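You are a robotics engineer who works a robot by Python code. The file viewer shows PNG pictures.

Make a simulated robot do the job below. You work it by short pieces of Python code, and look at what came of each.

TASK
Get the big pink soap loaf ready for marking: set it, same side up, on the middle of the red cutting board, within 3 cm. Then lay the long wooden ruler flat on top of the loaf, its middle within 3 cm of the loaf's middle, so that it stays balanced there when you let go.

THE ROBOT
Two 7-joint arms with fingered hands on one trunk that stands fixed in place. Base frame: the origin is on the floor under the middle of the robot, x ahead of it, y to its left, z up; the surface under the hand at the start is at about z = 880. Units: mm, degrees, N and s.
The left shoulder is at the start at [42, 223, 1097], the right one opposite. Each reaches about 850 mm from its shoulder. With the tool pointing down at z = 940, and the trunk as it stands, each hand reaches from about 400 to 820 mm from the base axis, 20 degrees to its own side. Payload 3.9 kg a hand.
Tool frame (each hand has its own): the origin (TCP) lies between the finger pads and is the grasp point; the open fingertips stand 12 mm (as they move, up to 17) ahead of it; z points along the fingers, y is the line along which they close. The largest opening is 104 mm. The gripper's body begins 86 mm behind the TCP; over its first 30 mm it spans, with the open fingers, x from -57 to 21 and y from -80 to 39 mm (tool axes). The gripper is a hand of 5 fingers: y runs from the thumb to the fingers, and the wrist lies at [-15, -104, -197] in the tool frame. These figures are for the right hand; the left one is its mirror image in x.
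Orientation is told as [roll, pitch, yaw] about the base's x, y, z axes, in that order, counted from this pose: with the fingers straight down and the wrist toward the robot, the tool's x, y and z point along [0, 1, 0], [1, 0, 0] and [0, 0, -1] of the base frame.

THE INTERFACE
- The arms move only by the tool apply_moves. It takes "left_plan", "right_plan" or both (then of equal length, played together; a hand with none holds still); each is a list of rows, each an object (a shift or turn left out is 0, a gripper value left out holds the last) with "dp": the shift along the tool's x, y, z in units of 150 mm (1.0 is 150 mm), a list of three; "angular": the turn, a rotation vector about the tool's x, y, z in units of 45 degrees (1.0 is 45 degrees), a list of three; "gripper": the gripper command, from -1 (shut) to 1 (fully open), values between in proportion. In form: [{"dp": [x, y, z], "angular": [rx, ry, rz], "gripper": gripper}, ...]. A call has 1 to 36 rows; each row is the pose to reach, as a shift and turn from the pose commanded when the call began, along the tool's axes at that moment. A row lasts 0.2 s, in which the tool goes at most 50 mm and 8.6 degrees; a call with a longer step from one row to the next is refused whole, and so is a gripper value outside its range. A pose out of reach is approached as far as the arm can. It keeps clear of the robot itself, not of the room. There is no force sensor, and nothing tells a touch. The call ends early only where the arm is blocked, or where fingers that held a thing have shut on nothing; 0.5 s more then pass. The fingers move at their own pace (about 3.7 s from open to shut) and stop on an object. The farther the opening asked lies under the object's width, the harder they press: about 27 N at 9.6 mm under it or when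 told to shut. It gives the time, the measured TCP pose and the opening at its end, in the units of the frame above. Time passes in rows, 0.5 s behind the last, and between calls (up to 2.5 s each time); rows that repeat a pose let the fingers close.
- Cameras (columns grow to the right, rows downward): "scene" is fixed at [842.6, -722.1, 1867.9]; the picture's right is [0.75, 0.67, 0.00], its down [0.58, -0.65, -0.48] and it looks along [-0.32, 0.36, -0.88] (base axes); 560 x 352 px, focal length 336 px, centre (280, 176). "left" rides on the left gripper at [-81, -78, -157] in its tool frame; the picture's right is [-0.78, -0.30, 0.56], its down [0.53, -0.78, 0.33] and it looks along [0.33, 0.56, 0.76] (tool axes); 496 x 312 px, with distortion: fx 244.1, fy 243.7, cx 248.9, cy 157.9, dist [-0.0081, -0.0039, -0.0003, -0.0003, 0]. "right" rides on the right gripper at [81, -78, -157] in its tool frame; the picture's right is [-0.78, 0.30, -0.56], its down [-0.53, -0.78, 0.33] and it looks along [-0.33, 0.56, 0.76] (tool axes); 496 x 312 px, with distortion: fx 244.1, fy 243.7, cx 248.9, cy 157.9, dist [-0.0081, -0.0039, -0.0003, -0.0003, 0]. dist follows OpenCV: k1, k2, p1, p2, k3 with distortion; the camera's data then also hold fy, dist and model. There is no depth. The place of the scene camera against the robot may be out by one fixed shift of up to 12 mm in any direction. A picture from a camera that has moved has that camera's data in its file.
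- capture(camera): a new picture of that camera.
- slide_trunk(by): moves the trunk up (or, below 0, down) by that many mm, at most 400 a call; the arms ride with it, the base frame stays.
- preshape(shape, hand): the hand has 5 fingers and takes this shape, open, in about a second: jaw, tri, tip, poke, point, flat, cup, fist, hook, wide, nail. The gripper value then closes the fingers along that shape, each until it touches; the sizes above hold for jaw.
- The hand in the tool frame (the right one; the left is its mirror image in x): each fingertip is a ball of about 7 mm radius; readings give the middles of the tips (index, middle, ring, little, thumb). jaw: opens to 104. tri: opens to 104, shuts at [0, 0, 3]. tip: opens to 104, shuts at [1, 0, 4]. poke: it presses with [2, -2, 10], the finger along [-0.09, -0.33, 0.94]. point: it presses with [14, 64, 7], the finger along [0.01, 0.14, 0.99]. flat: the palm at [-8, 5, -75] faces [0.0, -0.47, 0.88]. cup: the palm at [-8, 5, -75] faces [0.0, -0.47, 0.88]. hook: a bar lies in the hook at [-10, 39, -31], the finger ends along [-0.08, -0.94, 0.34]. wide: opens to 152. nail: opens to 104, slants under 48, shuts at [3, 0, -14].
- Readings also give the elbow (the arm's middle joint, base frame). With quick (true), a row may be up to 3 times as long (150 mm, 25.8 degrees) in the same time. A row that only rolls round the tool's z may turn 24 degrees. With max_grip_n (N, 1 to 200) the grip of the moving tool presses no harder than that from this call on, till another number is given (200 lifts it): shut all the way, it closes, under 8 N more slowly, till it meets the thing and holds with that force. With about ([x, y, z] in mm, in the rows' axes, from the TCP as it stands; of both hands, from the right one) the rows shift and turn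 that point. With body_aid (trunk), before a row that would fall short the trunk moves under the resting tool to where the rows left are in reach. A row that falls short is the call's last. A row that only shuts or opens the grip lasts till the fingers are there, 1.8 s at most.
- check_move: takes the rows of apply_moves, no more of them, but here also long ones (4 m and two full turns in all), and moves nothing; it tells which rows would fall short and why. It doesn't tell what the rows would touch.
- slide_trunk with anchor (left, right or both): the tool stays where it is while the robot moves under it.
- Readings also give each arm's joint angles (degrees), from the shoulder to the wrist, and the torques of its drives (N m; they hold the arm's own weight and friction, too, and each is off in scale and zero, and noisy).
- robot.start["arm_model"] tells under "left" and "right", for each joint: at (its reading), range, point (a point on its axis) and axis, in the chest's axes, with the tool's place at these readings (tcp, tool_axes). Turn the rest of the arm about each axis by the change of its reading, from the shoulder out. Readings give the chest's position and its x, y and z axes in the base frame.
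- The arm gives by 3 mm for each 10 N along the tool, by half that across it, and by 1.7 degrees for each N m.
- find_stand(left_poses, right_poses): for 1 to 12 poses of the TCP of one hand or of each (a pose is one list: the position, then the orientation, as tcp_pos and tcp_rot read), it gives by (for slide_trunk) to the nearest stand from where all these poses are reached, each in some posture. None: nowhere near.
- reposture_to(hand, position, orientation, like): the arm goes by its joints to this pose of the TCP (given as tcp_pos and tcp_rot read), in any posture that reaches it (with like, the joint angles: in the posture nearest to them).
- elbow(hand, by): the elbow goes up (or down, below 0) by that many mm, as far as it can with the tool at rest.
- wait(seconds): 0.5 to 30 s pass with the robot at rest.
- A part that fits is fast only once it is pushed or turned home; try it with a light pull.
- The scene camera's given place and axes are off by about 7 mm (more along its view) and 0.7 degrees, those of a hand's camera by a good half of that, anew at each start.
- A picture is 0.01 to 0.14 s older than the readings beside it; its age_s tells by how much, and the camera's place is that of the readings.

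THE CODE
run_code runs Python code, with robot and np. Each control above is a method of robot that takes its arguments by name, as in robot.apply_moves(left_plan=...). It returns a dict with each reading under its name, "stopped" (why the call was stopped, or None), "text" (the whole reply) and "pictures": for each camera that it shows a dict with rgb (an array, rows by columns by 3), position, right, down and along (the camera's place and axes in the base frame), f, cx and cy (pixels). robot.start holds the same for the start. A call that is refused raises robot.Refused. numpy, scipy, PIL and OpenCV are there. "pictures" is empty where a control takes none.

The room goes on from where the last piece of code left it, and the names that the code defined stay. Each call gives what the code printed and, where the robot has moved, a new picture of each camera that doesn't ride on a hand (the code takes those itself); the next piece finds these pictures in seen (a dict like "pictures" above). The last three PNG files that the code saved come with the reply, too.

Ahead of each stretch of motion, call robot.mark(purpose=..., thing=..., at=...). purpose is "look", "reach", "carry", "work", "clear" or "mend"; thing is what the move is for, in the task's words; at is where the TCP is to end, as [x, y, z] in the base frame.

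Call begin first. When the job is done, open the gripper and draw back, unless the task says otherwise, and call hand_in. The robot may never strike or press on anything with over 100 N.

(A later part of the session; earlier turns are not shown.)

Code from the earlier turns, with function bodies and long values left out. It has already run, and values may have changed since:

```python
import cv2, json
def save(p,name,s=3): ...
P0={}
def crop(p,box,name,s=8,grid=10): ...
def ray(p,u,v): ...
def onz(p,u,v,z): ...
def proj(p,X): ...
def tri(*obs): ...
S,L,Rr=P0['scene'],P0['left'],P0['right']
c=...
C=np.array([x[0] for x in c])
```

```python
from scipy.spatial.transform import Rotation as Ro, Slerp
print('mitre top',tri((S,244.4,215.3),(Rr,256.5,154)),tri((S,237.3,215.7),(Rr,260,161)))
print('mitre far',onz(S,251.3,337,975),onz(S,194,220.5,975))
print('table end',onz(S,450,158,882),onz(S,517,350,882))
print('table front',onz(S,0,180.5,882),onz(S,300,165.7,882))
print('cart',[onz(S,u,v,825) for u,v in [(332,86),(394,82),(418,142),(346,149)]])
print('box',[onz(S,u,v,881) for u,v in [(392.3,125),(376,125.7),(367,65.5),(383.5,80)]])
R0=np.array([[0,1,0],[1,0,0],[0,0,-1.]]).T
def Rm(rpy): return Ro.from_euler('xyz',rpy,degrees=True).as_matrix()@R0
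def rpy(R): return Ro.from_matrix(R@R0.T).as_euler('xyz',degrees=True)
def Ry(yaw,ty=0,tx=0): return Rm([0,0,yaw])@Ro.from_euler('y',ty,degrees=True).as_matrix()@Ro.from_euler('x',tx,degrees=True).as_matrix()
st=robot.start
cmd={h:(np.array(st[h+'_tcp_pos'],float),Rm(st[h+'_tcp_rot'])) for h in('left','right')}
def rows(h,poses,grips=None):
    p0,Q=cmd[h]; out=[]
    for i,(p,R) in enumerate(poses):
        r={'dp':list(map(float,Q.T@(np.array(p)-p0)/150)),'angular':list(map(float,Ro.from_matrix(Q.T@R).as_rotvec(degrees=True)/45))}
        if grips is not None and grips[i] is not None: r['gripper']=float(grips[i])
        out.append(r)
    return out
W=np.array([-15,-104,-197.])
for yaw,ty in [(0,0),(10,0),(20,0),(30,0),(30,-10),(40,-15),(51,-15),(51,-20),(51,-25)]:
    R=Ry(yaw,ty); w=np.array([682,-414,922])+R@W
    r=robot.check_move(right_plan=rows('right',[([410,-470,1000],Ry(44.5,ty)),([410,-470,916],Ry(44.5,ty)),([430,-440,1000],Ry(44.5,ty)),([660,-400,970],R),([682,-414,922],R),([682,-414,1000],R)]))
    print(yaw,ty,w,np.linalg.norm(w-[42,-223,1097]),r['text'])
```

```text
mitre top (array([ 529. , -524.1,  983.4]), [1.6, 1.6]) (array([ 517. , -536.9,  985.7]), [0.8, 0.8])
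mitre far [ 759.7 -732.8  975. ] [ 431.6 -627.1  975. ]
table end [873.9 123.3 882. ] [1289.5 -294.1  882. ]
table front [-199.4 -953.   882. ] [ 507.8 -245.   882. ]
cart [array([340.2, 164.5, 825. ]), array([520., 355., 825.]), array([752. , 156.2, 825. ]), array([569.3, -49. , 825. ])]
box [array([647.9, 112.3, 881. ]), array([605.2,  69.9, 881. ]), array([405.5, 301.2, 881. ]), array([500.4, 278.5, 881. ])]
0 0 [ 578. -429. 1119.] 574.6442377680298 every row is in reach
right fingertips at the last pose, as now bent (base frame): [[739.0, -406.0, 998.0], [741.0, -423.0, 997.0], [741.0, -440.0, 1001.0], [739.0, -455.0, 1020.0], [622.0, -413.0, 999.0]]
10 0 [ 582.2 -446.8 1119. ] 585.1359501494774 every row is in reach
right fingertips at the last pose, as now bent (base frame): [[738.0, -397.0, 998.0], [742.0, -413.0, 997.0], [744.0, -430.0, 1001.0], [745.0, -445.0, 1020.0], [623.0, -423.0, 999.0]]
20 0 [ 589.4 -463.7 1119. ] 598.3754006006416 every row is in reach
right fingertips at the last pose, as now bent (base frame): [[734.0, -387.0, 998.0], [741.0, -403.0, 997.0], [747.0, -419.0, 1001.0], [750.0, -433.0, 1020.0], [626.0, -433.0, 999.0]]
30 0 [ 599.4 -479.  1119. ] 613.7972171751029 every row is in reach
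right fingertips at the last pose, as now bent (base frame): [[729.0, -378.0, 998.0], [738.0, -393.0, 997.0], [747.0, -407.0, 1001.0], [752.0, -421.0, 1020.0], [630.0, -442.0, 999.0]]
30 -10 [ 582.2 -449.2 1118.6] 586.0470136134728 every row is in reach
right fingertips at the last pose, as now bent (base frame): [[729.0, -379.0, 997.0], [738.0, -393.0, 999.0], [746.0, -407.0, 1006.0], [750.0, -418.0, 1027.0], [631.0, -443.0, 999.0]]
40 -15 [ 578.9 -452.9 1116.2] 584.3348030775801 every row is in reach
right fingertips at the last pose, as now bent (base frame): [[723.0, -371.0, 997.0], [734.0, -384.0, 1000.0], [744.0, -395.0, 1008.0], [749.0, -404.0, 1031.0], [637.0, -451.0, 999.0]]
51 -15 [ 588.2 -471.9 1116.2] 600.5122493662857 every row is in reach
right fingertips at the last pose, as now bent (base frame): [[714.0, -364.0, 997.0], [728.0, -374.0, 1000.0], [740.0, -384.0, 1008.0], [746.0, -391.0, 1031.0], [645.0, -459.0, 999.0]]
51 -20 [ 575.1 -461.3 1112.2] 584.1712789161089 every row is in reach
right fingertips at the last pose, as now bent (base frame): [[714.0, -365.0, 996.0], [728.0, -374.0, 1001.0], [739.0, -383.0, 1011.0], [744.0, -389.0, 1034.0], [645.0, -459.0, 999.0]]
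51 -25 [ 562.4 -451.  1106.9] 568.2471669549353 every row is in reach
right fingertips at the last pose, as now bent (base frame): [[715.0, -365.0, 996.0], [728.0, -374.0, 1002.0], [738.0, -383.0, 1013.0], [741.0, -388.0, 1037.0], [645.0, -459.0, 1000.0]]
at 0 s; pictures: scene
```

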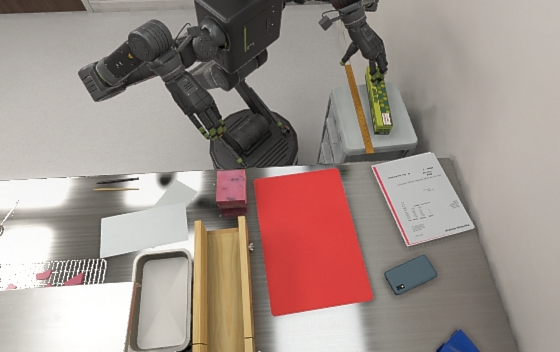

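```python
from scipy.interpolate import PchipInterpolator
def path(h,wps,vmax=42,wmax=7.5,n=None,start=None,ramp=2.0):
    p0,Q=start or cmd[h]
    Ps=np.array([p0]+[np.array(w[0],float) for w in wps]); Rs=[Q]+[w[1] for w in wps]
    rv=np.array([Ro.from_matrix(Q.T@R).as_rotvec(degrees=True) for R in Rs])
    seg=np.maximum(np.linalg.norm(np.diff(Ps,axis=0),axis=1)/vmax,np.linalg.norm(np.diff(rv,axis=0),axis=1)/wmax)
    s=np.r_[0,np.cumsum(seg)]
    f=PchipInterpolator(s,np.c_[Ps,rv]); u=np.linspace(0,s[-1],800); X=f(u)
    c=np.r_[0,np.cumsum(np.maximum(np.linalg.norm(np.diff(X[:,:3],axis=0),axis=1)/vmax,np.linalg.norm(np.diff(X[:,3:],axis=0),axis=1)/wmax))]
    if n is None: n=int(np.ceil(c[-1]+ramp))
    t=np.linspace(0,n,n*20+1); v=np.minimum(1,np.minimum(t,n-t)/ramp); d=np.r_[0,np.cumsum((v[1:]+v[:-1])/2)]; d=d/d[-1]*c[-1]
    Y=f(np.interp(d[20::20],c,u))
    return [(y[:3],Q@Ro.from_rotvec(y[3:],degrees=True).as_matrix()) for y in Y]
last=None
def show(r,hs=('right',)):
    print('t',r['t'],'stopped',r['stopped'],'chest',r['chest position'])
    for h in hs:
        for k in ('tcp_pos','tcp_rot','opening','fingertips','joint angles','joint torques','elbow'): print(' ',h,k,r[h+'_'+k])
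def go(right=None,left=None,rg=None,lg=None,**kw):
    global last
    a={}
    if right: a['right_plan']=rows('right',right,rg)
    if left: a['left_plan']=rows('left',left,lg)
    r=robot.apply_moves(**a,**kw); last=r
    if right: cmd['right']=(np.array(right[-1][0],float),right[-1][1])
    if left: cmd['left']=(np.array(left[-1][0],float),left[-1][1])
    show(r,[h for h,x in(('right',right),('left',left)) if x])
    if r['stopped']: print(r['text'])
    return r
def cap(c): return robot.capture(camera=c)['pictures'][c]
tgt=[408,-467,990]
pp=path('right',[([400,-464,1050],Ry(38)),(tgt,Ry(44.5))])
print(len(pp),robot.check_move(right_plan=rows('right',pp))['text'])
robot.mark(purpose='reach',thing='big pink soap loaf',at=[408,-467,915])
go(right=pp)
R1=cap('right'); S1=cap('scene'); save(R1,'a.png')
print([proj(R1,x) for x in C])
```

```text
9 every row is in reach
right fingertips at the last pose, as now bent (base frame): [[445.0, -421.0, 988.0], [457.0, -433.0, 987.0], [469.0, -445.0, 991.0], [478.0, -457.0, 1010.0], [366.0, -508.0, 989.0]]
t 3.0 stopped None chest [4.6, -2.7, 1099.7]
  right tcp_pos [406.2, -467.4, 990.5]
  right tcp_rot [-0.1, 0.2, 44.6]
  right opening 103.8
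  right fingertips [[6.4, 57.7, 3.0], [-10.2, 58.9, 4.3], [-28.4, 59.9, -0.4], [-42.8, 56.8, -18.7], [0.5, -59.5, 2.2]]
  right joint angles [20.6, 79.7, 13.5, 95.9, 104.7, -89.0, -35.1]
  right joint torques [7.06, 13.49, 7.28, 2.01, 0.54, 0.55, 0.12]
  right elbow [74.3, -546.0, 1049.6]
[array([146.8, 235.4]), array([195.7, 149.1]), array([275.1, 200.8]), array([252.1, 283.7])]
at 3 s; pictures: scene, a.png
```

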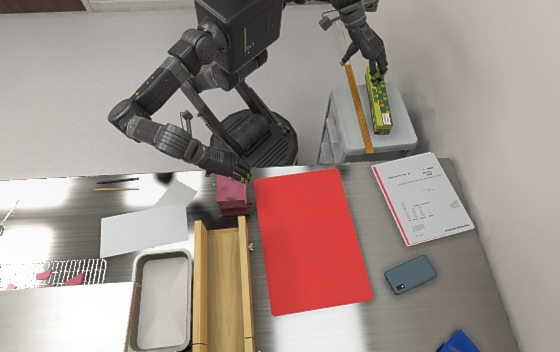

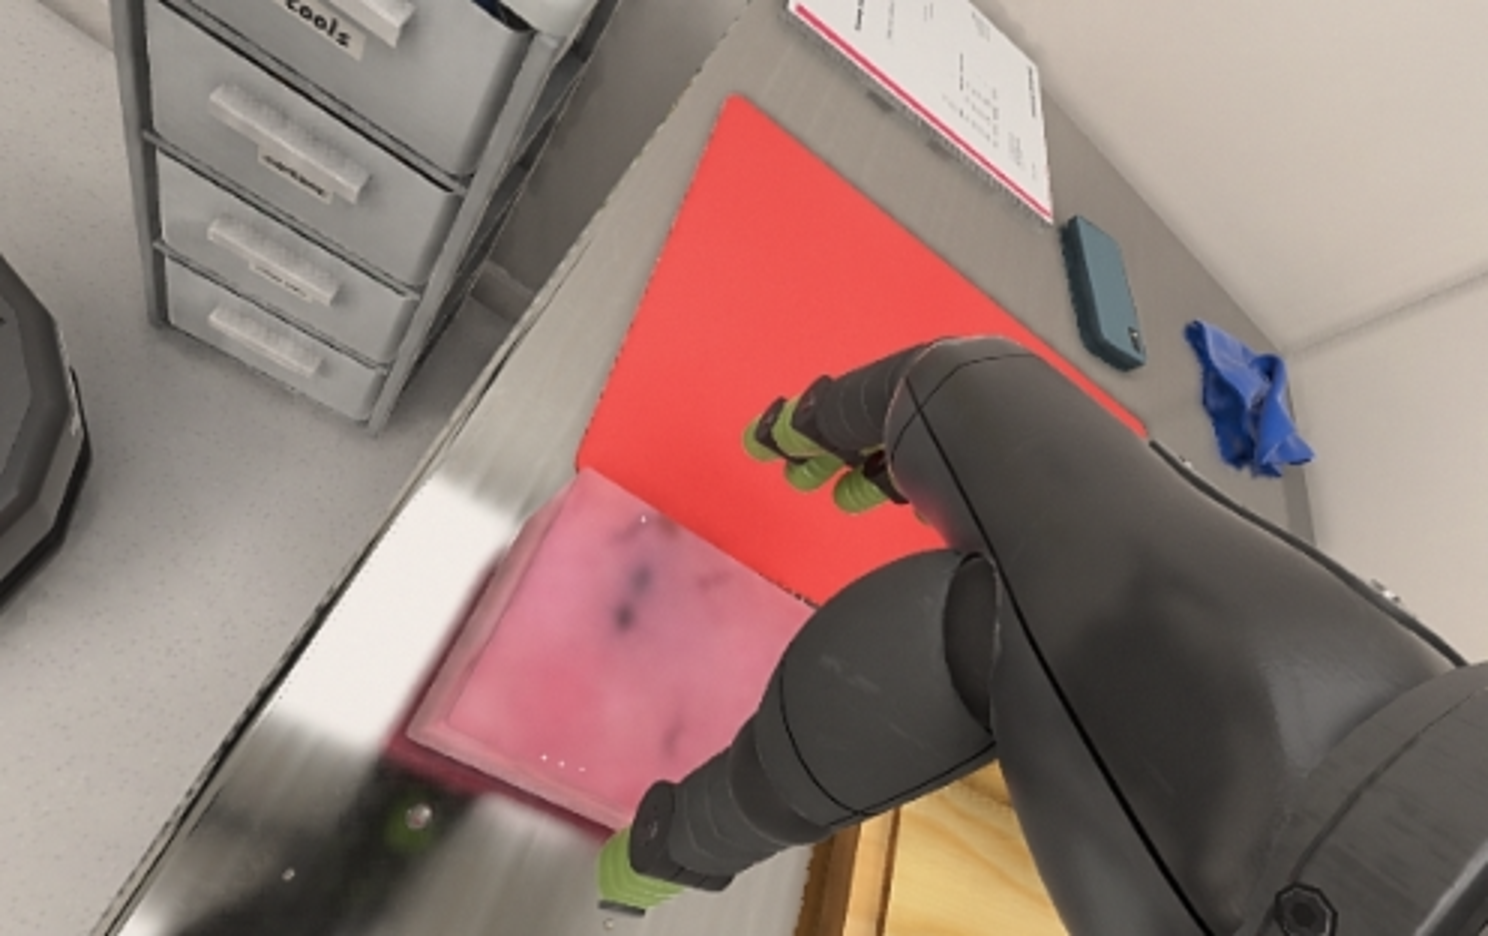

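```python
crop(R1,(120,140,290,300),'a.png',7)
r=robot.capture(camera='right'); show(r); print({k:v for k,v in R1.items() if k!='rgb'})
for z in (935,938,942): print(z,onz(R1,148,240,z),onz(R1,195.5,155.5,z),onz(R1,271,202,z),onz(R1,208,206.5,z))
print(tri((R1,208,206.5),(Rr,185.7,198.3)),tri((R1,208,206.5),(S,232,179)))
print(tri((R1,139,272),(Rr,176.7,244)),tri((R1,139,272),(S,213.5,184)))
# fingertips projected
def tips(r,h): return np.array(r[h+'_tcp_pos'])+np.array(r[h+'_fingertips'])@Rm(r[h+'_tcp_rot']).T
print([proj(R1,x) for x in tips(r,'right')])
print([proj(S,x) for x in tips(st,'right')],[proj(S,x) for x in tips(st,'left')])
crop(S,(180,100,240,150),'b.png',14)
```

```text
Traceback (most recent call last):
  File "code8", line 3, in <module>
    r=robot.capture(camera='right'); show(r); print({k:v for k,v in R1.items() if k!='rgb'})
                                     ~~~~^^^
  File "code7", line 17, in show
    print('t',r['t'],'stopped',r['stopped'],'chest',r['chest position'])
              ~^^^^^
KeyError: 't'
at 3 s; pictures: a.png
```

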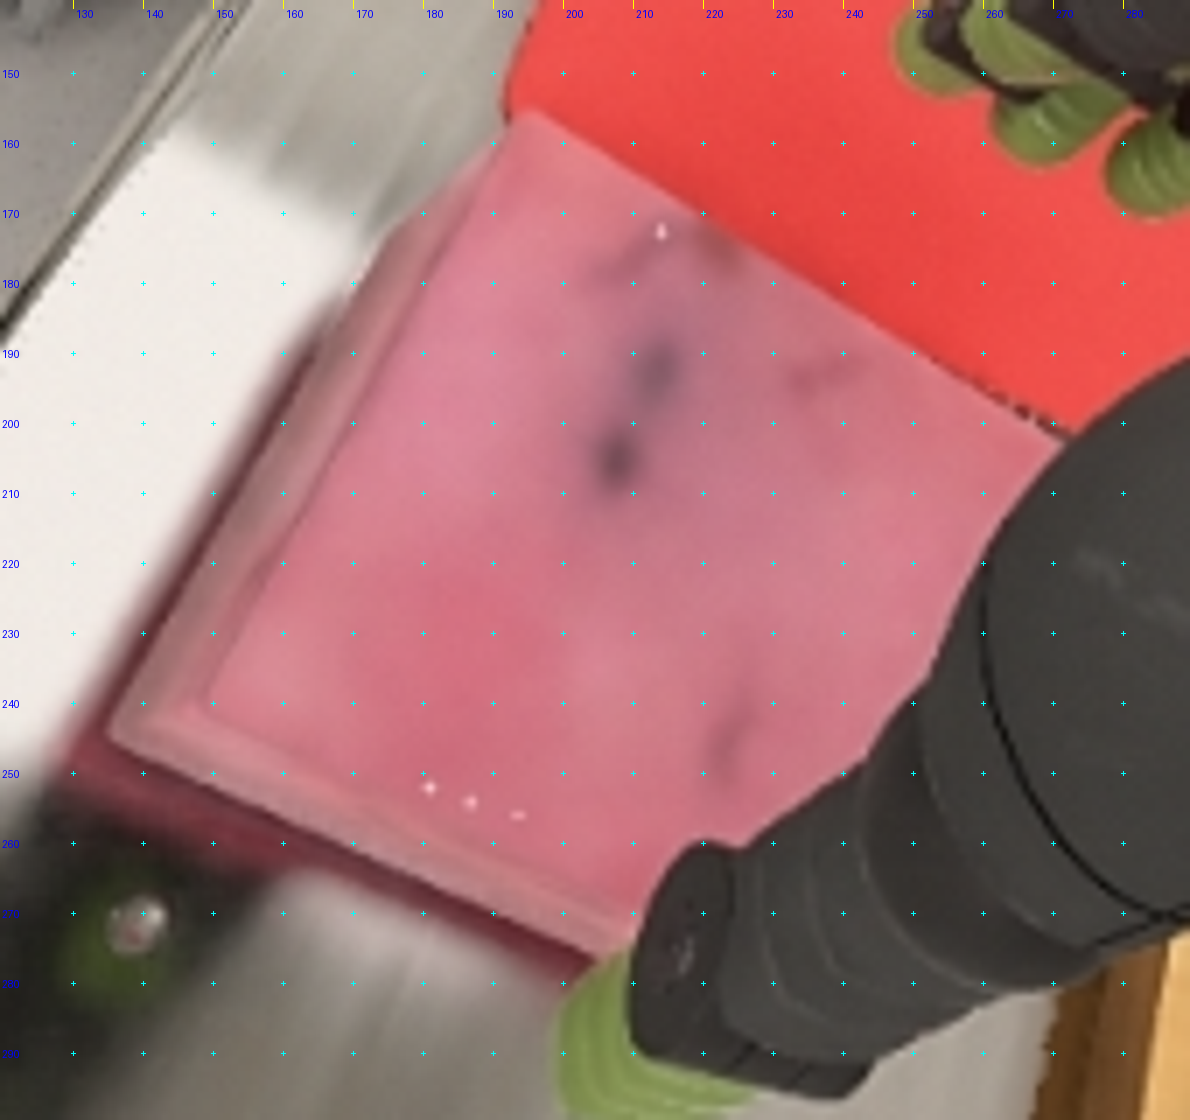

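```python
from scipy.optimize import least_squares
for p,n in((S,'scene'),(S1,'scene'),(L,'left'),(Rr,'right'),(R1,'right')): p['name']=n
def cap(c):
    p=robot.capture(camera=c)['pictures'][c]; p['name']=c; return p
def tips(r,h): return np.array(r[h+'_tcp_pos'])+np.array(r[h+'_fingertips'])@Rm(r[h+'_tcp_rot']).T
print([proj(R1,x) for x in tips(last,'right')])
print([proj(L,x) for x in tips(st,'left')])
print([proj(S,x) for x in tips(st,'right')],[proj(S,x) for x in tips(st,'left')])
CAL={n:np.zeros(6) for n in('scene','left','right')}
def fix(p,cal=None):
    e=(cal or CAL)[p['name']]; A=np.array([p['right'],p['down'],p['along']]).T
    q=dict(p); q['position']=p['position']+A@e[:3]; A=A@Ro.from_rotvec(e[3:],degrees=True).as_matrix()
    q['right'],q['down'],q['along']=A.T; return q
OB={
'l0':[(S,216.3,170.2),(Rr,175.2,234.3),(R1,148,240)],
'l1':[(S,244.4,168.8),(Rr,160.3,181.2),(R1,194.7,154.5)],
'l2':[(S,244.4,199.2),(Rr,215.5,168)],
'l3':[(S,215.5,200.7),(Rr,230.5,213)],
'l0b':[(Rr,165,236.7),(R1,134.3,244.7)],
'l1b':[(Rr,151.3,190),(R1,174.5,173)],
'spot':[(S,232,179),(Rr,185.7,198.3),(R1,207.7,205.7)],
'drop':[(S,213.5,184),(Rr,176.7,244.2),(R1,139,271.7)],
'drop2':[(Rr,214.2,233.6),(R1,202.7,307.7)],
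'b0':[(S,338,166.3),(Rr,96.3,39.8),(L,406.5,140.5),(R1,243.7,29.7)],
'b1':[(S,252.8,178.5),(Rr,150.5,175.5)],
'b3':[(S,373.7,299.5),(Rr,255,47.5)],
'ra':[(S,365.7,153),(L,323.3,186.5),(Rr,26.3,3.3)],
'rb':[(S,374.2,152.6),(L,309.7,183.3)],
'g0':[(S,392.3,125),(L,257.5,205.7)],
'g1':[(S,376,125.7),(L,280,215)],
'g1b':[(S,373.8,134),(L,291.5,219)],
'm0':[(S,244.4,215.3),(Rr,256.5,154)],
'doc0':[(S,370.5,165),(L,335,130.5),(R1,262,2)],
'doc1':[(S,407.3,245.7),(L,346.5,8.5),(R1,350.5,74)],
'doc2':[(S,474.3,227.5),(L,258.5,40.5)],
}
KN=[(S,tips(st,'left')[4],341.7,62.3)]
def ba():
    keys=list(OB); X0=np.array([tri(*OB[k])[0] for k in keys])
    sig={'scene':[6,6,8,.5,.5,.5],'left':[2.2,2.2,3,.3,.3,.3],'right':[2.2,2.2,3,.3,.3,.3]}
    def res(x):
        cal={n:x[i*6:i*6+6] for i,n in enumerate(CAL)}; X=x[18:].reshape(-1,3); out=[cal[n]/sig[n] for n in cal]; F={}
        def f(p):
            if id(p) not in F: F[id(p)]=fix(p,cal)
            return F[id(p)]
        for k,Xk in zip(keys,X):
            for p,u,v in OB[k]: out.append((proj(f(p),Xk)-[u,v])/0.6)
        for p,Xk,u,v in KN: out.append((proj(f(p),Xk)-[u,v])/1.0)
        return np.concatenate(out)
    s=least_squares(res,np.r_[np.zeros(18),X0.ravel()],loss='soft_l1',f_scale=2)
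    for i,n in enumerate(list(CAL)): CAL[n]=s.x[i*6:i*6+6]; print(n,np.round(CAL[n],2).tolist())
    PT=dict(zip(keys,s.x[18:].reshape(-1,3)))
    for k in keys: print(k,PT[k],[round(float(np.linalg.norm(proj(fix(p),PT[k])-[u,v])),1) for p,u,v in OB[k]])
    return PT
PT=ba()
C=np.array([PT['l%d'%i] for i in range(4)]); print(C.mean(0),[(np.linalg.norm(C[i]-C[(i+1)%4]),np.degrees(np.arctan2(*(C[(i+1)%4]-C[i])[1::-1]))) for i in range(4)])
```

```text
[array([259.1, 146. ]), array([272.1, 155.3]), array([289.7, 163.1]), array([314.2, 167.8]), array([217.3, 285.1])]
[array([237. , 143.1]), array([223.2, 153.4]), array([206.5, 159.5]), array([181. , 164.4]), array([275.5, 282.7])]
[array([223.7, 132.4]), array([219.3, 136.9]), array([214. , 140.5]), array([207.5, 139.1]), array([191.7, 109.7])] [array([375. ,  86.7]), array([378.6,  83.8]), array([382.9,  79.8]), array([386.5,  71.6]), array([344. ,  65.4])]
scene [-2.87, 2.65, -3.53, -0.32, 0.18, 0.35]
left [-1.53, 0.1, 4.65, -0.04, -0.17, 0.03]
right [1.81, -0.07, 0.68, 0.03, 0.4, -0.16]
l0 [ 345.7 -467.7  939.2] [0.3, 0.2, 0.1]
l1 [ 407.7 -406.7  939.2] [0.4, 0.4, 0.2]
l2 [ 483.  -481.6  939. ] [0.1, 0.1]
l3 [ 420.6 -543.2  938.9] [0.1, 0.1]
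l0b [ 346.7 -468.4  881.7] [0.2, 0.1]
l1b [ 407.1 -408.1  880.3] [0.4, 0.3]
spot [ 404.5 -457.5  937.3] [0.1, 0.2, 0.1]
drop [ 344.7 -493.8  879.3] [0.2, 0.0, 0.0]
drop2 [ 391.8 -553.2  880.6] [0.4, 0.2]
b0 [ 612.9 -173.4  881.9] [1.2, 0.4, 0.4, 0.6]
b1 [ 429.5 -393.7  882.6] [0.2, 0.1]
b3 [ 945.3 -449.7  885.2] [0.2, 0.2]
ra [640.8 -14.9 812.2] [0.1, 0.1, 0.1]
rb [662.9   7.5 810.4] [0.2, 0.1]
g0 [654.9 115.7 864.7] [0.1, 0.1]
g1 [612.7  75.3 865.8] [0.7, 0.4]
g1b [614.1  77.7 809.6] [0.2, 0.1]
m0 [ 533.5 -530.5  982.2] [0.6, 0.4]
doc0 [694.2 -95.1 886.6] [0.2, 0.1, 0.1]
doc1 [ 934.4 -255.8  887.9] [0.2, 0.3, 0.2]
doc2 [1060.7  -65.9  884.6] [0.6, 0.6]
[ 414.3 -474.8  939.1] [(np.float64(87.00030600293505), np.float64(44.51599704476696)), (np.float64(106.19804133300514), np.float64(-44.86713950696159)), (np.float64(87.64898844722212), np.float64(-135.3564360296471)), (np.float64(106.38856300458961), np.float64(134.78257248728178))]
at 3 s; pictures: none, as the robot has not moved
```

```python
g=[413.4,-472.5,912]
pp=path('right',[([412.8,-472,960],Ry(44.5)),(g,Ry(44.5))],vmax=22,ramp=1.5)
print([p[0] for p in pp])
robot.mark(purpose='reach',thing='big pink soap loaf',at=g)
go(right=pp+[pp[-1]],rg=[1]*len(pp)+[-1])
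R2=cap('right'); save(R2,'a.png')
```

```text
[array([ 409.2, -468.3,  984.4]), array([ 412.1, -471.3,  968.9]), array([ 413. , -472.2,  951.4]), array([ 413.3, -472.4,  933.9]), array([ 413.4, -472.5,  917.8]), array([ 413.4, -472.5,  912. ])]
t 6.3 stopped None chest [4.3, -2.3, 1099.8]
  right tcp_pos [412.4, -472.0, 916.7]
  right tcp_rot [0.0, -0.1, 44.8]
  right opening 91.4
  right fingertips [[6.3, 56.9, 2.8], [-10.7, 48.1, 4.2], [-28.2, 47.4, 1.2], [-43.3, 51.4, -15.9], [0.9, -53.1, 2.8]]
  right joint angles [11.4, 70.8, 18.2, 96.1, 96.9, -86.4, -40.3]
  right joint torques [5.93, 13.01, 5.95, 2.25, 0.06, 0.25, 0.03]
  right elbow [70.7, -533.2, 995.7]
at 6 s; pictures: scene, a.png
```

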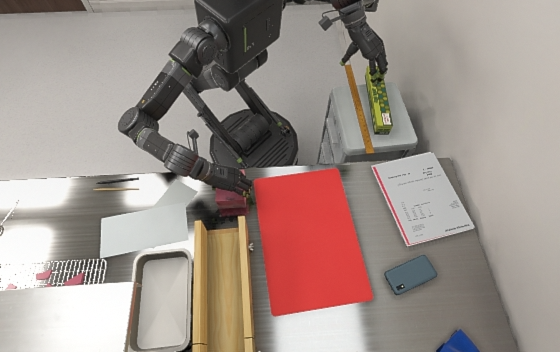

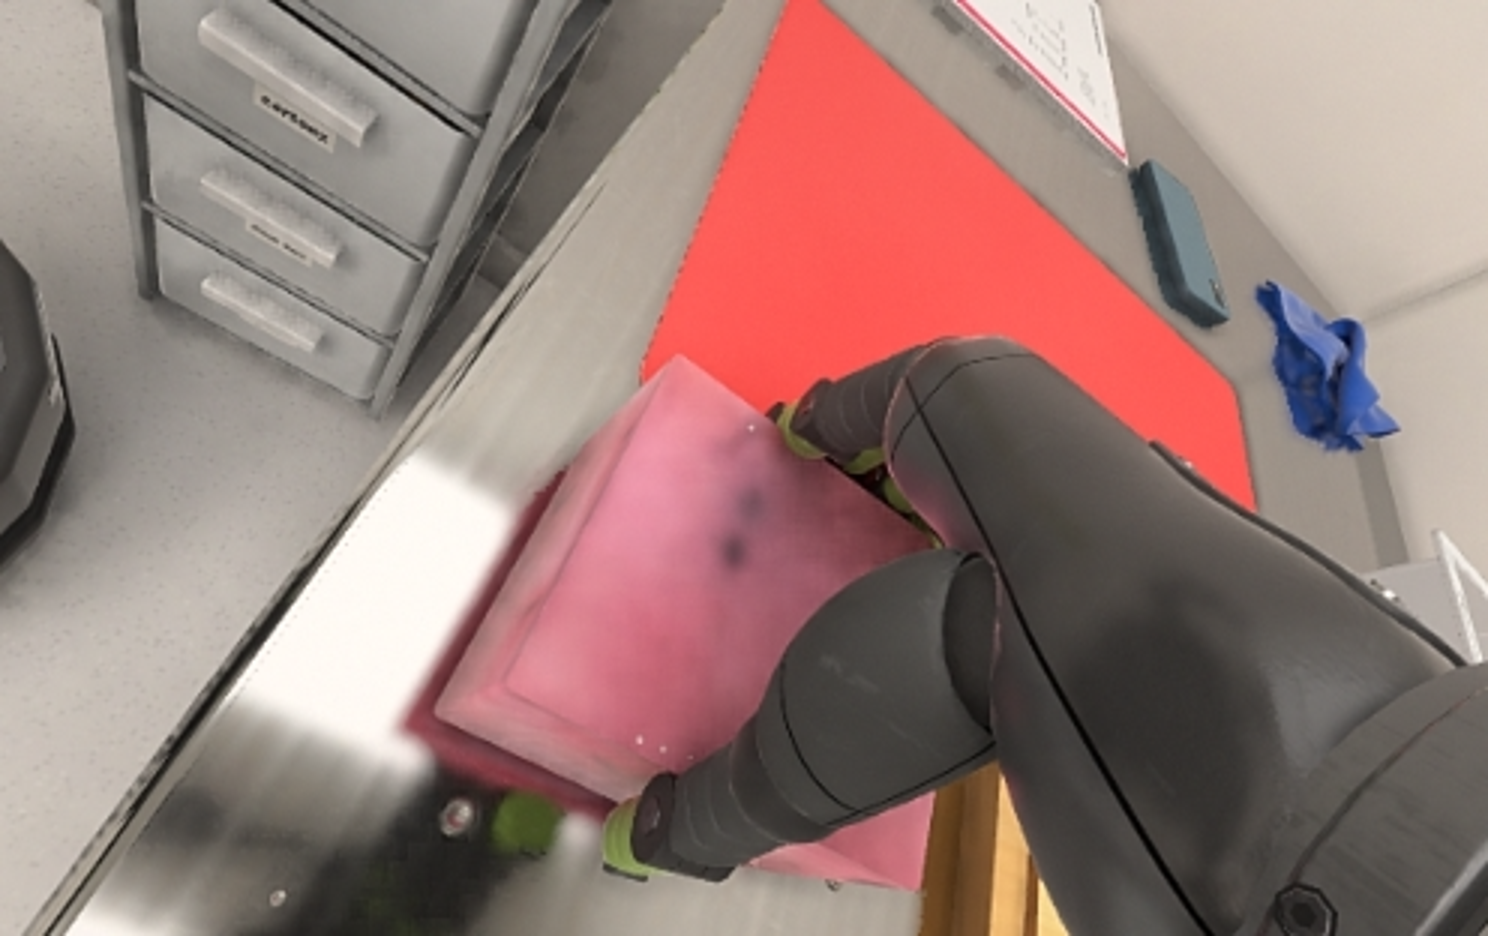

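```python
print([proj(fix(R2),PT[k]) for k in('l0','l1','l3','l0b','l1b','spot','drop')])
crop(R2,(130,100,330,312),'a.png',6)
OB['b3'].append((R2,411,126.5))
B=np.array([onz(fix(S),u,v,883) for u,v in [(338,166.3),(252.8,178.5),(271.3,316.5),(373.7,299.5)]]); print(B,B.mean(0))
```

```text
[array([169.4, 225.5]), array([226. , 116.3]), array([306., 294.]), array([145.7, 235.8]), array([194.4, 147.3]), array([244.6, 182.8]), array([152. , 272.2])]
[[ 614.1 -169.6  883. ]
 [ 429.4 -394.7  883. ]
 [ 761.  -670.   883. ]
 [ 945.7 -448.7  883. ]] [ 687.6 -420.7  883. ]
at 6 s; pictures: a.png
```

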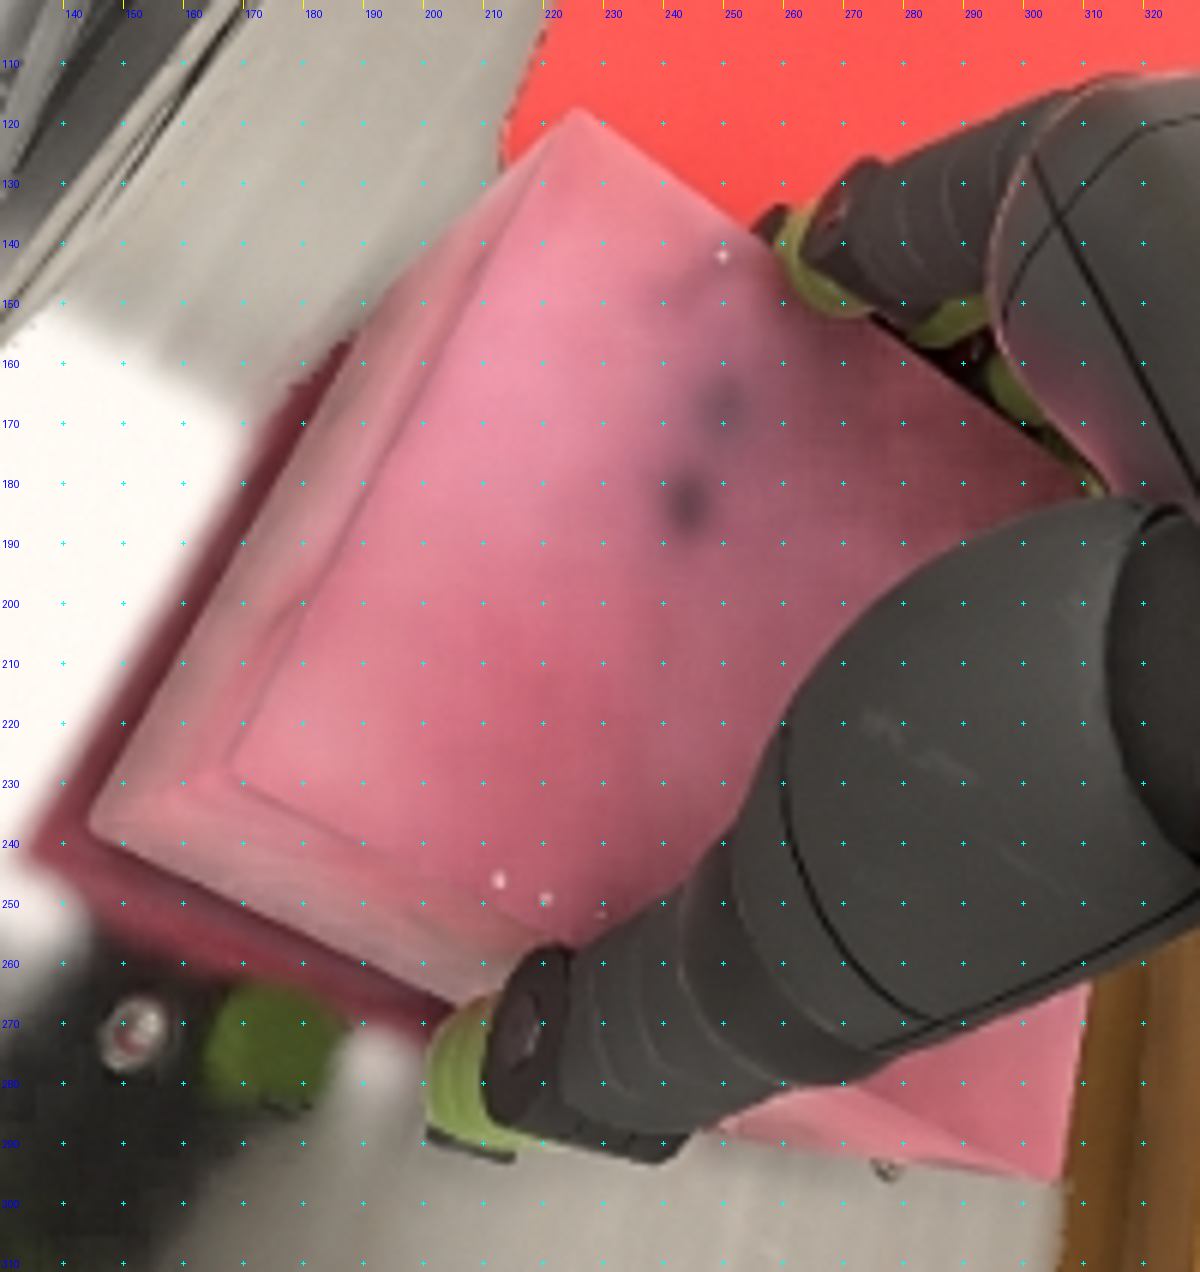

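```python
robot.mark(purpose='carry',thing='big pink soap loaf',at=[686,-418,918])
pp=path('right',[([413.4,-472.5,932],Ry(44.5)),([422,-461,955],Ry(44))],vmax=16,ramp=1.5)
go(right=pp)
R3=cap('right'); crop(R3,(130,100,330,312),'a.png',5)
```

```text
t 7.9 stopped None chest [4.7, -2.4, 1099.7]
  right tcp_pos [421.4, -459.7, 956.7]
  right tcp_rot [0.3, 0.1, 44.1]
  right opening 91.3
  right fingertips [[5.7, 49.0, 5.4], [-11.6, 45.5, 3.6], [-27.0, 47.2, 1.0], [-42.2, 46.5, -13.7], [0.5, -52.4, 3.8]]
  right joint angles [22.3, 76.2, 8.6, 96.2, 100.9, -86.2, -35.3]
  right joint torques [10.24, 14.38, 9.16, 2.62, 0.87, 1.0, 0.09]
  right elbow [81.4, -545.9, 1027.5]
at 8 s; pictures: scene, a.png
```

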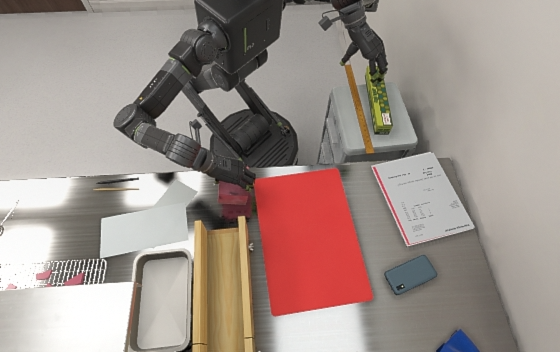

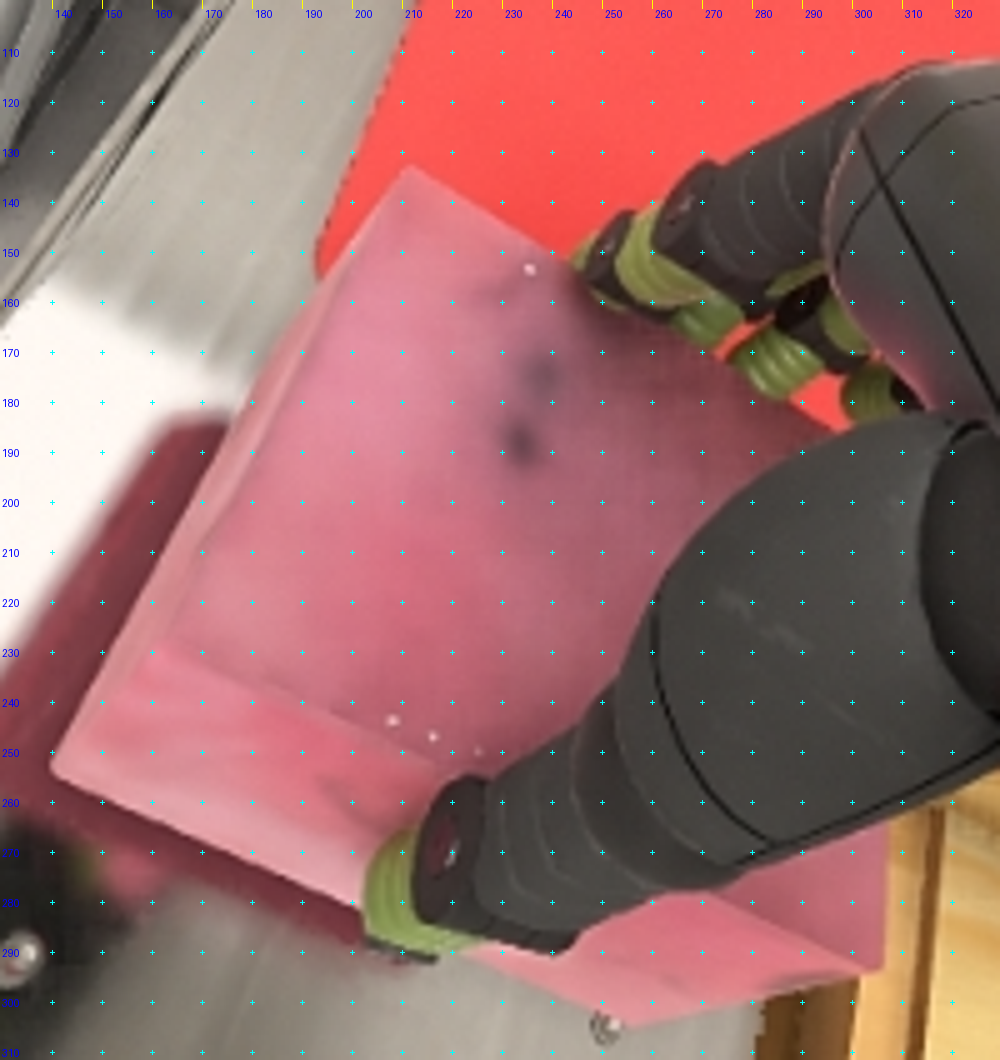

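```python
Cc=C.mean(0); Rl0=Ry(44.8)
M={k:Rl0.T@(PT[k]-Cc) for k in('l0','l1','l2','l3','spot')}
hw,hl,hh=43.6,53.1,58.5
M.update(l0=[hl,-hw,0],l1=[hl,hw,0],l2=[-hl,hw,0],l3=[-hl,-hw,0],l0b=[hl,-hw,hh],l1b=[hl,hw,hh],l2b=[-hl,hw,hh],l3b=[-hl,-hw,hh]); M['spot'][2]=0.8
def loafpose(obs,c0,R0_):
    def res(x):
        R=R0_@Ro.from_rotvec(x[3:],degrees=True).as_matrix()
        return np.concatenate([proj(fix(p),x[:3]+R@np.array(M[k]))-[u,v] for p,k,u,v in obs])
    s=least_squares(res,np.r_[c0,0,0,0]); R=R0_@Ro.from_rotvec(s.x[3:],degrees=True).as_matrix()
    print('top centre',s.x[:3],'rot',s.x[3:],'res',s.fun); return s.x[:3],R
c3,Q3=loafpose([(R3,'l0',160,227.5),(R3,'l1',211.5,132),(R3,'l3',306,293.3),(R3,'l0b',139.3,253.7),(R3,'l3b',254,305),(R3,'spot',234,188)],Cc+[9,12,35],Rl0)
for k in M: print(k,c3+Q3@np.array(M[k]))
print('tips in loaf frame',(tips(last,'right')-c3)@Q3)
S3=cap('scene'); crop(S3,(195,155,275,235),'a.png',10)
R3b=cap('right'); crop(R3b,(130,100,330,312),'b.png',5)
```

```text
top centre [ 422.1 -462.3  967.4] rot [10.7 -5.   1.4] res [ 1.7 -0.6 -1.  -0.3 -1.2  1.4 -1.5 -0.7  2.7 -0.7 -0.8  0.8]
l0 [ 354.  -453.3  970.8]
l1 [ 416.8 -395.   954.6]
l2 [ 490.1 -471.3  964.1]
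l3 [ 427.3 -529.6  980.2]
spot [ 412.6 -445.1  964. ]
l0b [ 349.8 -464.5  913.5]
l1b [ 412.5 -406.2  897.4]
l2b [ 485.8 -482.5  906.8]
l3b [ 423.  -540.8  923. ]
tips in loaf frame [[  9.7  52.2   5.8]
 [ -7.7  48.9   6.3]
 [-23.3  50.4   4.8]
 [-39.8  47.3  -8. ]
 [  3.9 -47.6  23.4]]
at 8 s; pictures: a.png, b.png
```

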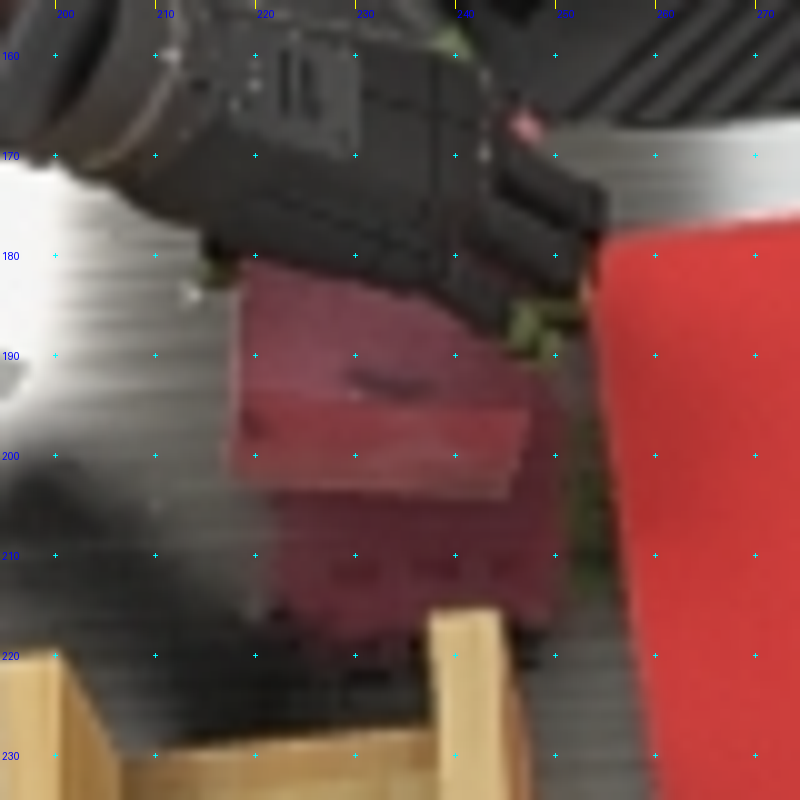

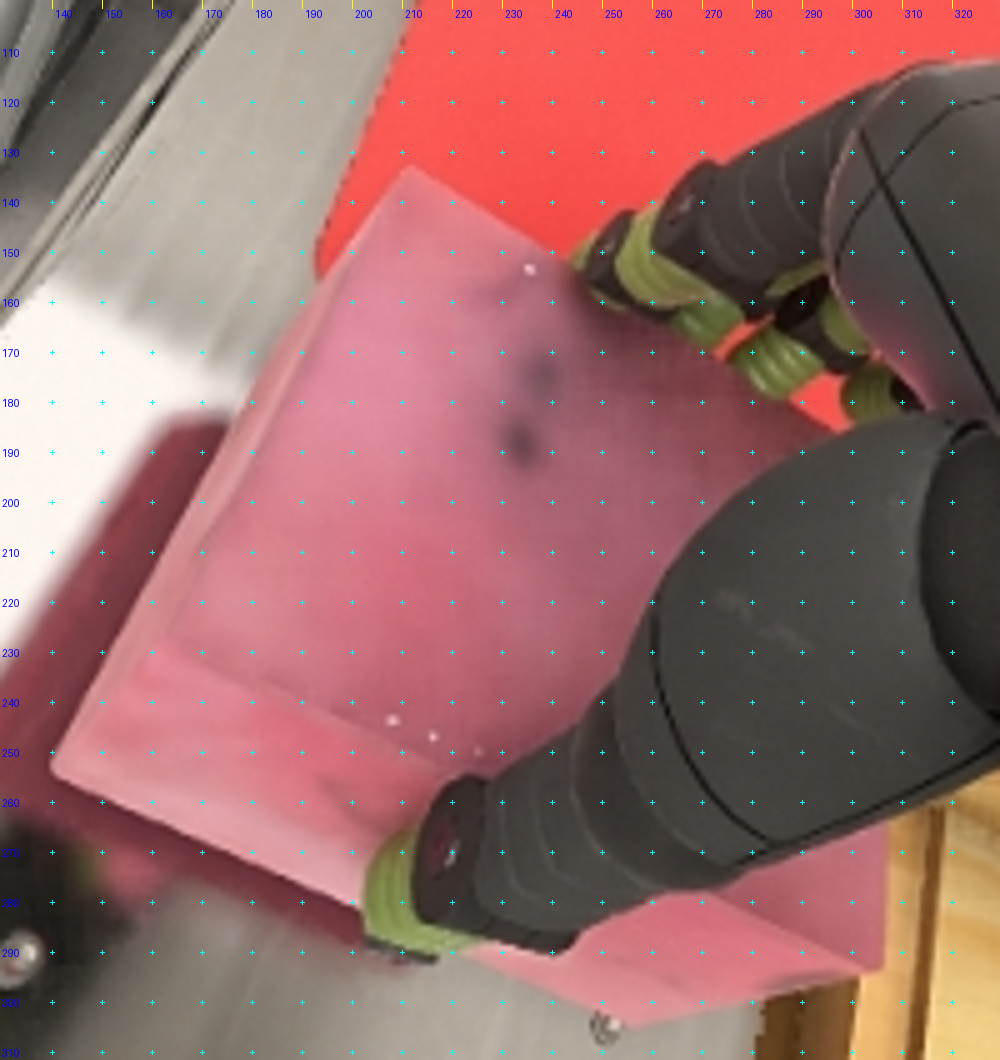

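```python
R3c=cap('right')
def shift(a,b,box):
    x0,y0,x1,y1=box
    A=a['rgb'][y0:y1,x0:x1,1].astype(np.float32);Bq=b['rgb'][y0:y1,x0:x1,1].astype(np.float32)
    w=np.eye(2,3,dtype=np.float32); cv2.findTransformECC(A,Bq,w,cv2.MOTION_TRANSLATION); return np.round(w[:,2],2).tolist()
print(shift(R3,R3b,(220,165,252,200)),shift(R3,R3c,(220,165,252,200)),shift(R3,R3c,(203,124,235,150)))
ph,Rh=np.array(last['right_tcp_pos']),Rm(last['right_tcp_rot'])
c_in,Q_in=Rh.T@(c3-ph),Rh.T@Q3
off=cmd['right'][0]-ph
def hand_for(c,yaw):
    R=Ry(yaw)@Q_in.T; return (np.array(c,float)-R@c_in+off,R)
wps=[hand_for([470,-415,974],41),hand_for([570,-385,972],35),hand_for([665,-410,964],29),hand_for([686,-419,952],28),hand_for([686,-419,940.5],28)]
pp=path('right',wps,vmax=26,wmax=4,ramp=4)
for p,R in pp:
    c=p+R@c_in; Q=R@Q_in; K=np.array([c+Q@np.array(M[k]) for k in('l0b','l1b','l2b','l3b')])
    m=Q.T@(PT['m0']-c); print(p,rpy(R),'low',K[:,2].min().round(1),'mitre',np.linalg.norm(np.maximum(np.abs(m[:2])-[hl,hw],0)).round(),np.linalg.norm(p+R@W-[42,-223,1097]).round())
print(robot.check_move(right_plan=rows('right',pp))['text'])
```

```text
[0.009999999776482582, 0.05999999865889549] [0.029999999329447746, 0.05000000074505806] [-0.0, -0.029999999329447746]
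[ 423.1 -459.3  955.3] [ 0.2 -0.4 44. ] low 896.2 mitre 73.0 454.0
[ 426.5 -454.1  956.3] [ 0.9 -1.8 43.8] low 898.4 mitre 74.0 454.0
[ 432.6 -445.6  957.8] [ 1.9 -4.  43.5] low 902.1 mitre 76.0 455.0
[ 443.1 -433.5  959.9] [ 3.5 -7.  42.9] low 907.4 mitre 77.0 457.0
[ 460.9 -417.9  961.9] [  5.1 -10.1  41.8] low 912.9 mitre 76.0 461.0
[ 483.3 -405.5  962.2] [  5.4 -10.7  40.6] low 913.7 mitre 71.0 467.0
[ 506.8 -395.5  961.9] [  5.4 -10.7  39.2] low 913.3 mitre 68.0 476.0
[ 531.1 -387.7  961.4] [  5.4 -10.7  37.8] low 912.9 mitre 70.0 487.0
[ 556.2 -382.7  960.7] [  5.4 -10.6  36.2] low 912.3 mitre 77.0 502.0
[ 581.7 -382.3  959.9] [  5.4 -10.6  34.6] low 911.4 mitre 86.0 519.0
[ 606.8 -386.8  958.7] [  5.4 -10.6  33. ] low 910.3 mitre 96.0 539.0
[ 631.2 -394.1  956.9] [  5.4 -10.6  31.4] low 908.5 mitre 108.0 560.0
[ 655.1 -402.7  954.1] [  5.4 -10.6  29.9] low 905.7 mitre 122.0 581.0
[ 675.6 -410.4  949.8] [  5.4 -10.6  28.8] low 901.3 mitre 135.0 600.0
[ 687.7 -415.8  941.5] [  5.4 -10.6  28.3] low 893.1 mitre 143.0 612.0
[ 687.9 -415.9  931.9] [  5.4 -10.6  28.3] low 883.5 mitre 143.0 612.0
[ 687.9 -415.9  928.7] [  5.4 -10.6  28.3] low 880.3 mitre 143.0 612.0
every row is in reach
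right fingertips at the last pose, as now bent (base frame): [[727.0, -386.0, 935.0], [733.0, -402.0, 933.0], [741.0, -416.0, 935.0], [747.0, -432.0, 948.0], [643.0, -438.0, 917.0]]
at 8 s; pictures: scene
```

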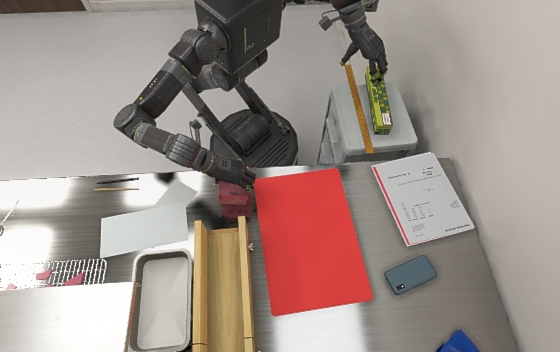

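```python
robot.mark(purpose='carry',thing='big pink soap loaf',at=pp[-1][0].tolist())
go(right=pp)
R4=cap('right'); save(R4,'a.png'); crop(R4,(120,100,330,312),'b.png',5)
S4=cap('scene'); crop(S4,(240,155,390,325),'c.png',6)
```

```text
t 11.5 stopped None chest [5.6, -2.3, 1100.3]
  right tcp_pos [686.6, -415.7, 930.7]
  right tcp_rot [5.1, -10.7, 28.5]
  right opening 91.9
  right fingertips [[6.2, 50.1, 5.0], [-10.9, 46.8, 4.7], [-28.5, 47.0, 1.3], [-42.2, 46.5, -13.7], [-0.6, -52.1, 4.9]]
  right joint angles [78.1, 37.9, -25.7, 39.5, 73.6, -74.9, -42.0]
  right joint torques [18.03, 3.98, 4.43, 8.43, 1.05, 0.76, 0.19]
  right elbow [300.4, -415.1, 1032.3]
at 12 s; pictures: scene, a.png, b.png, c.png
```

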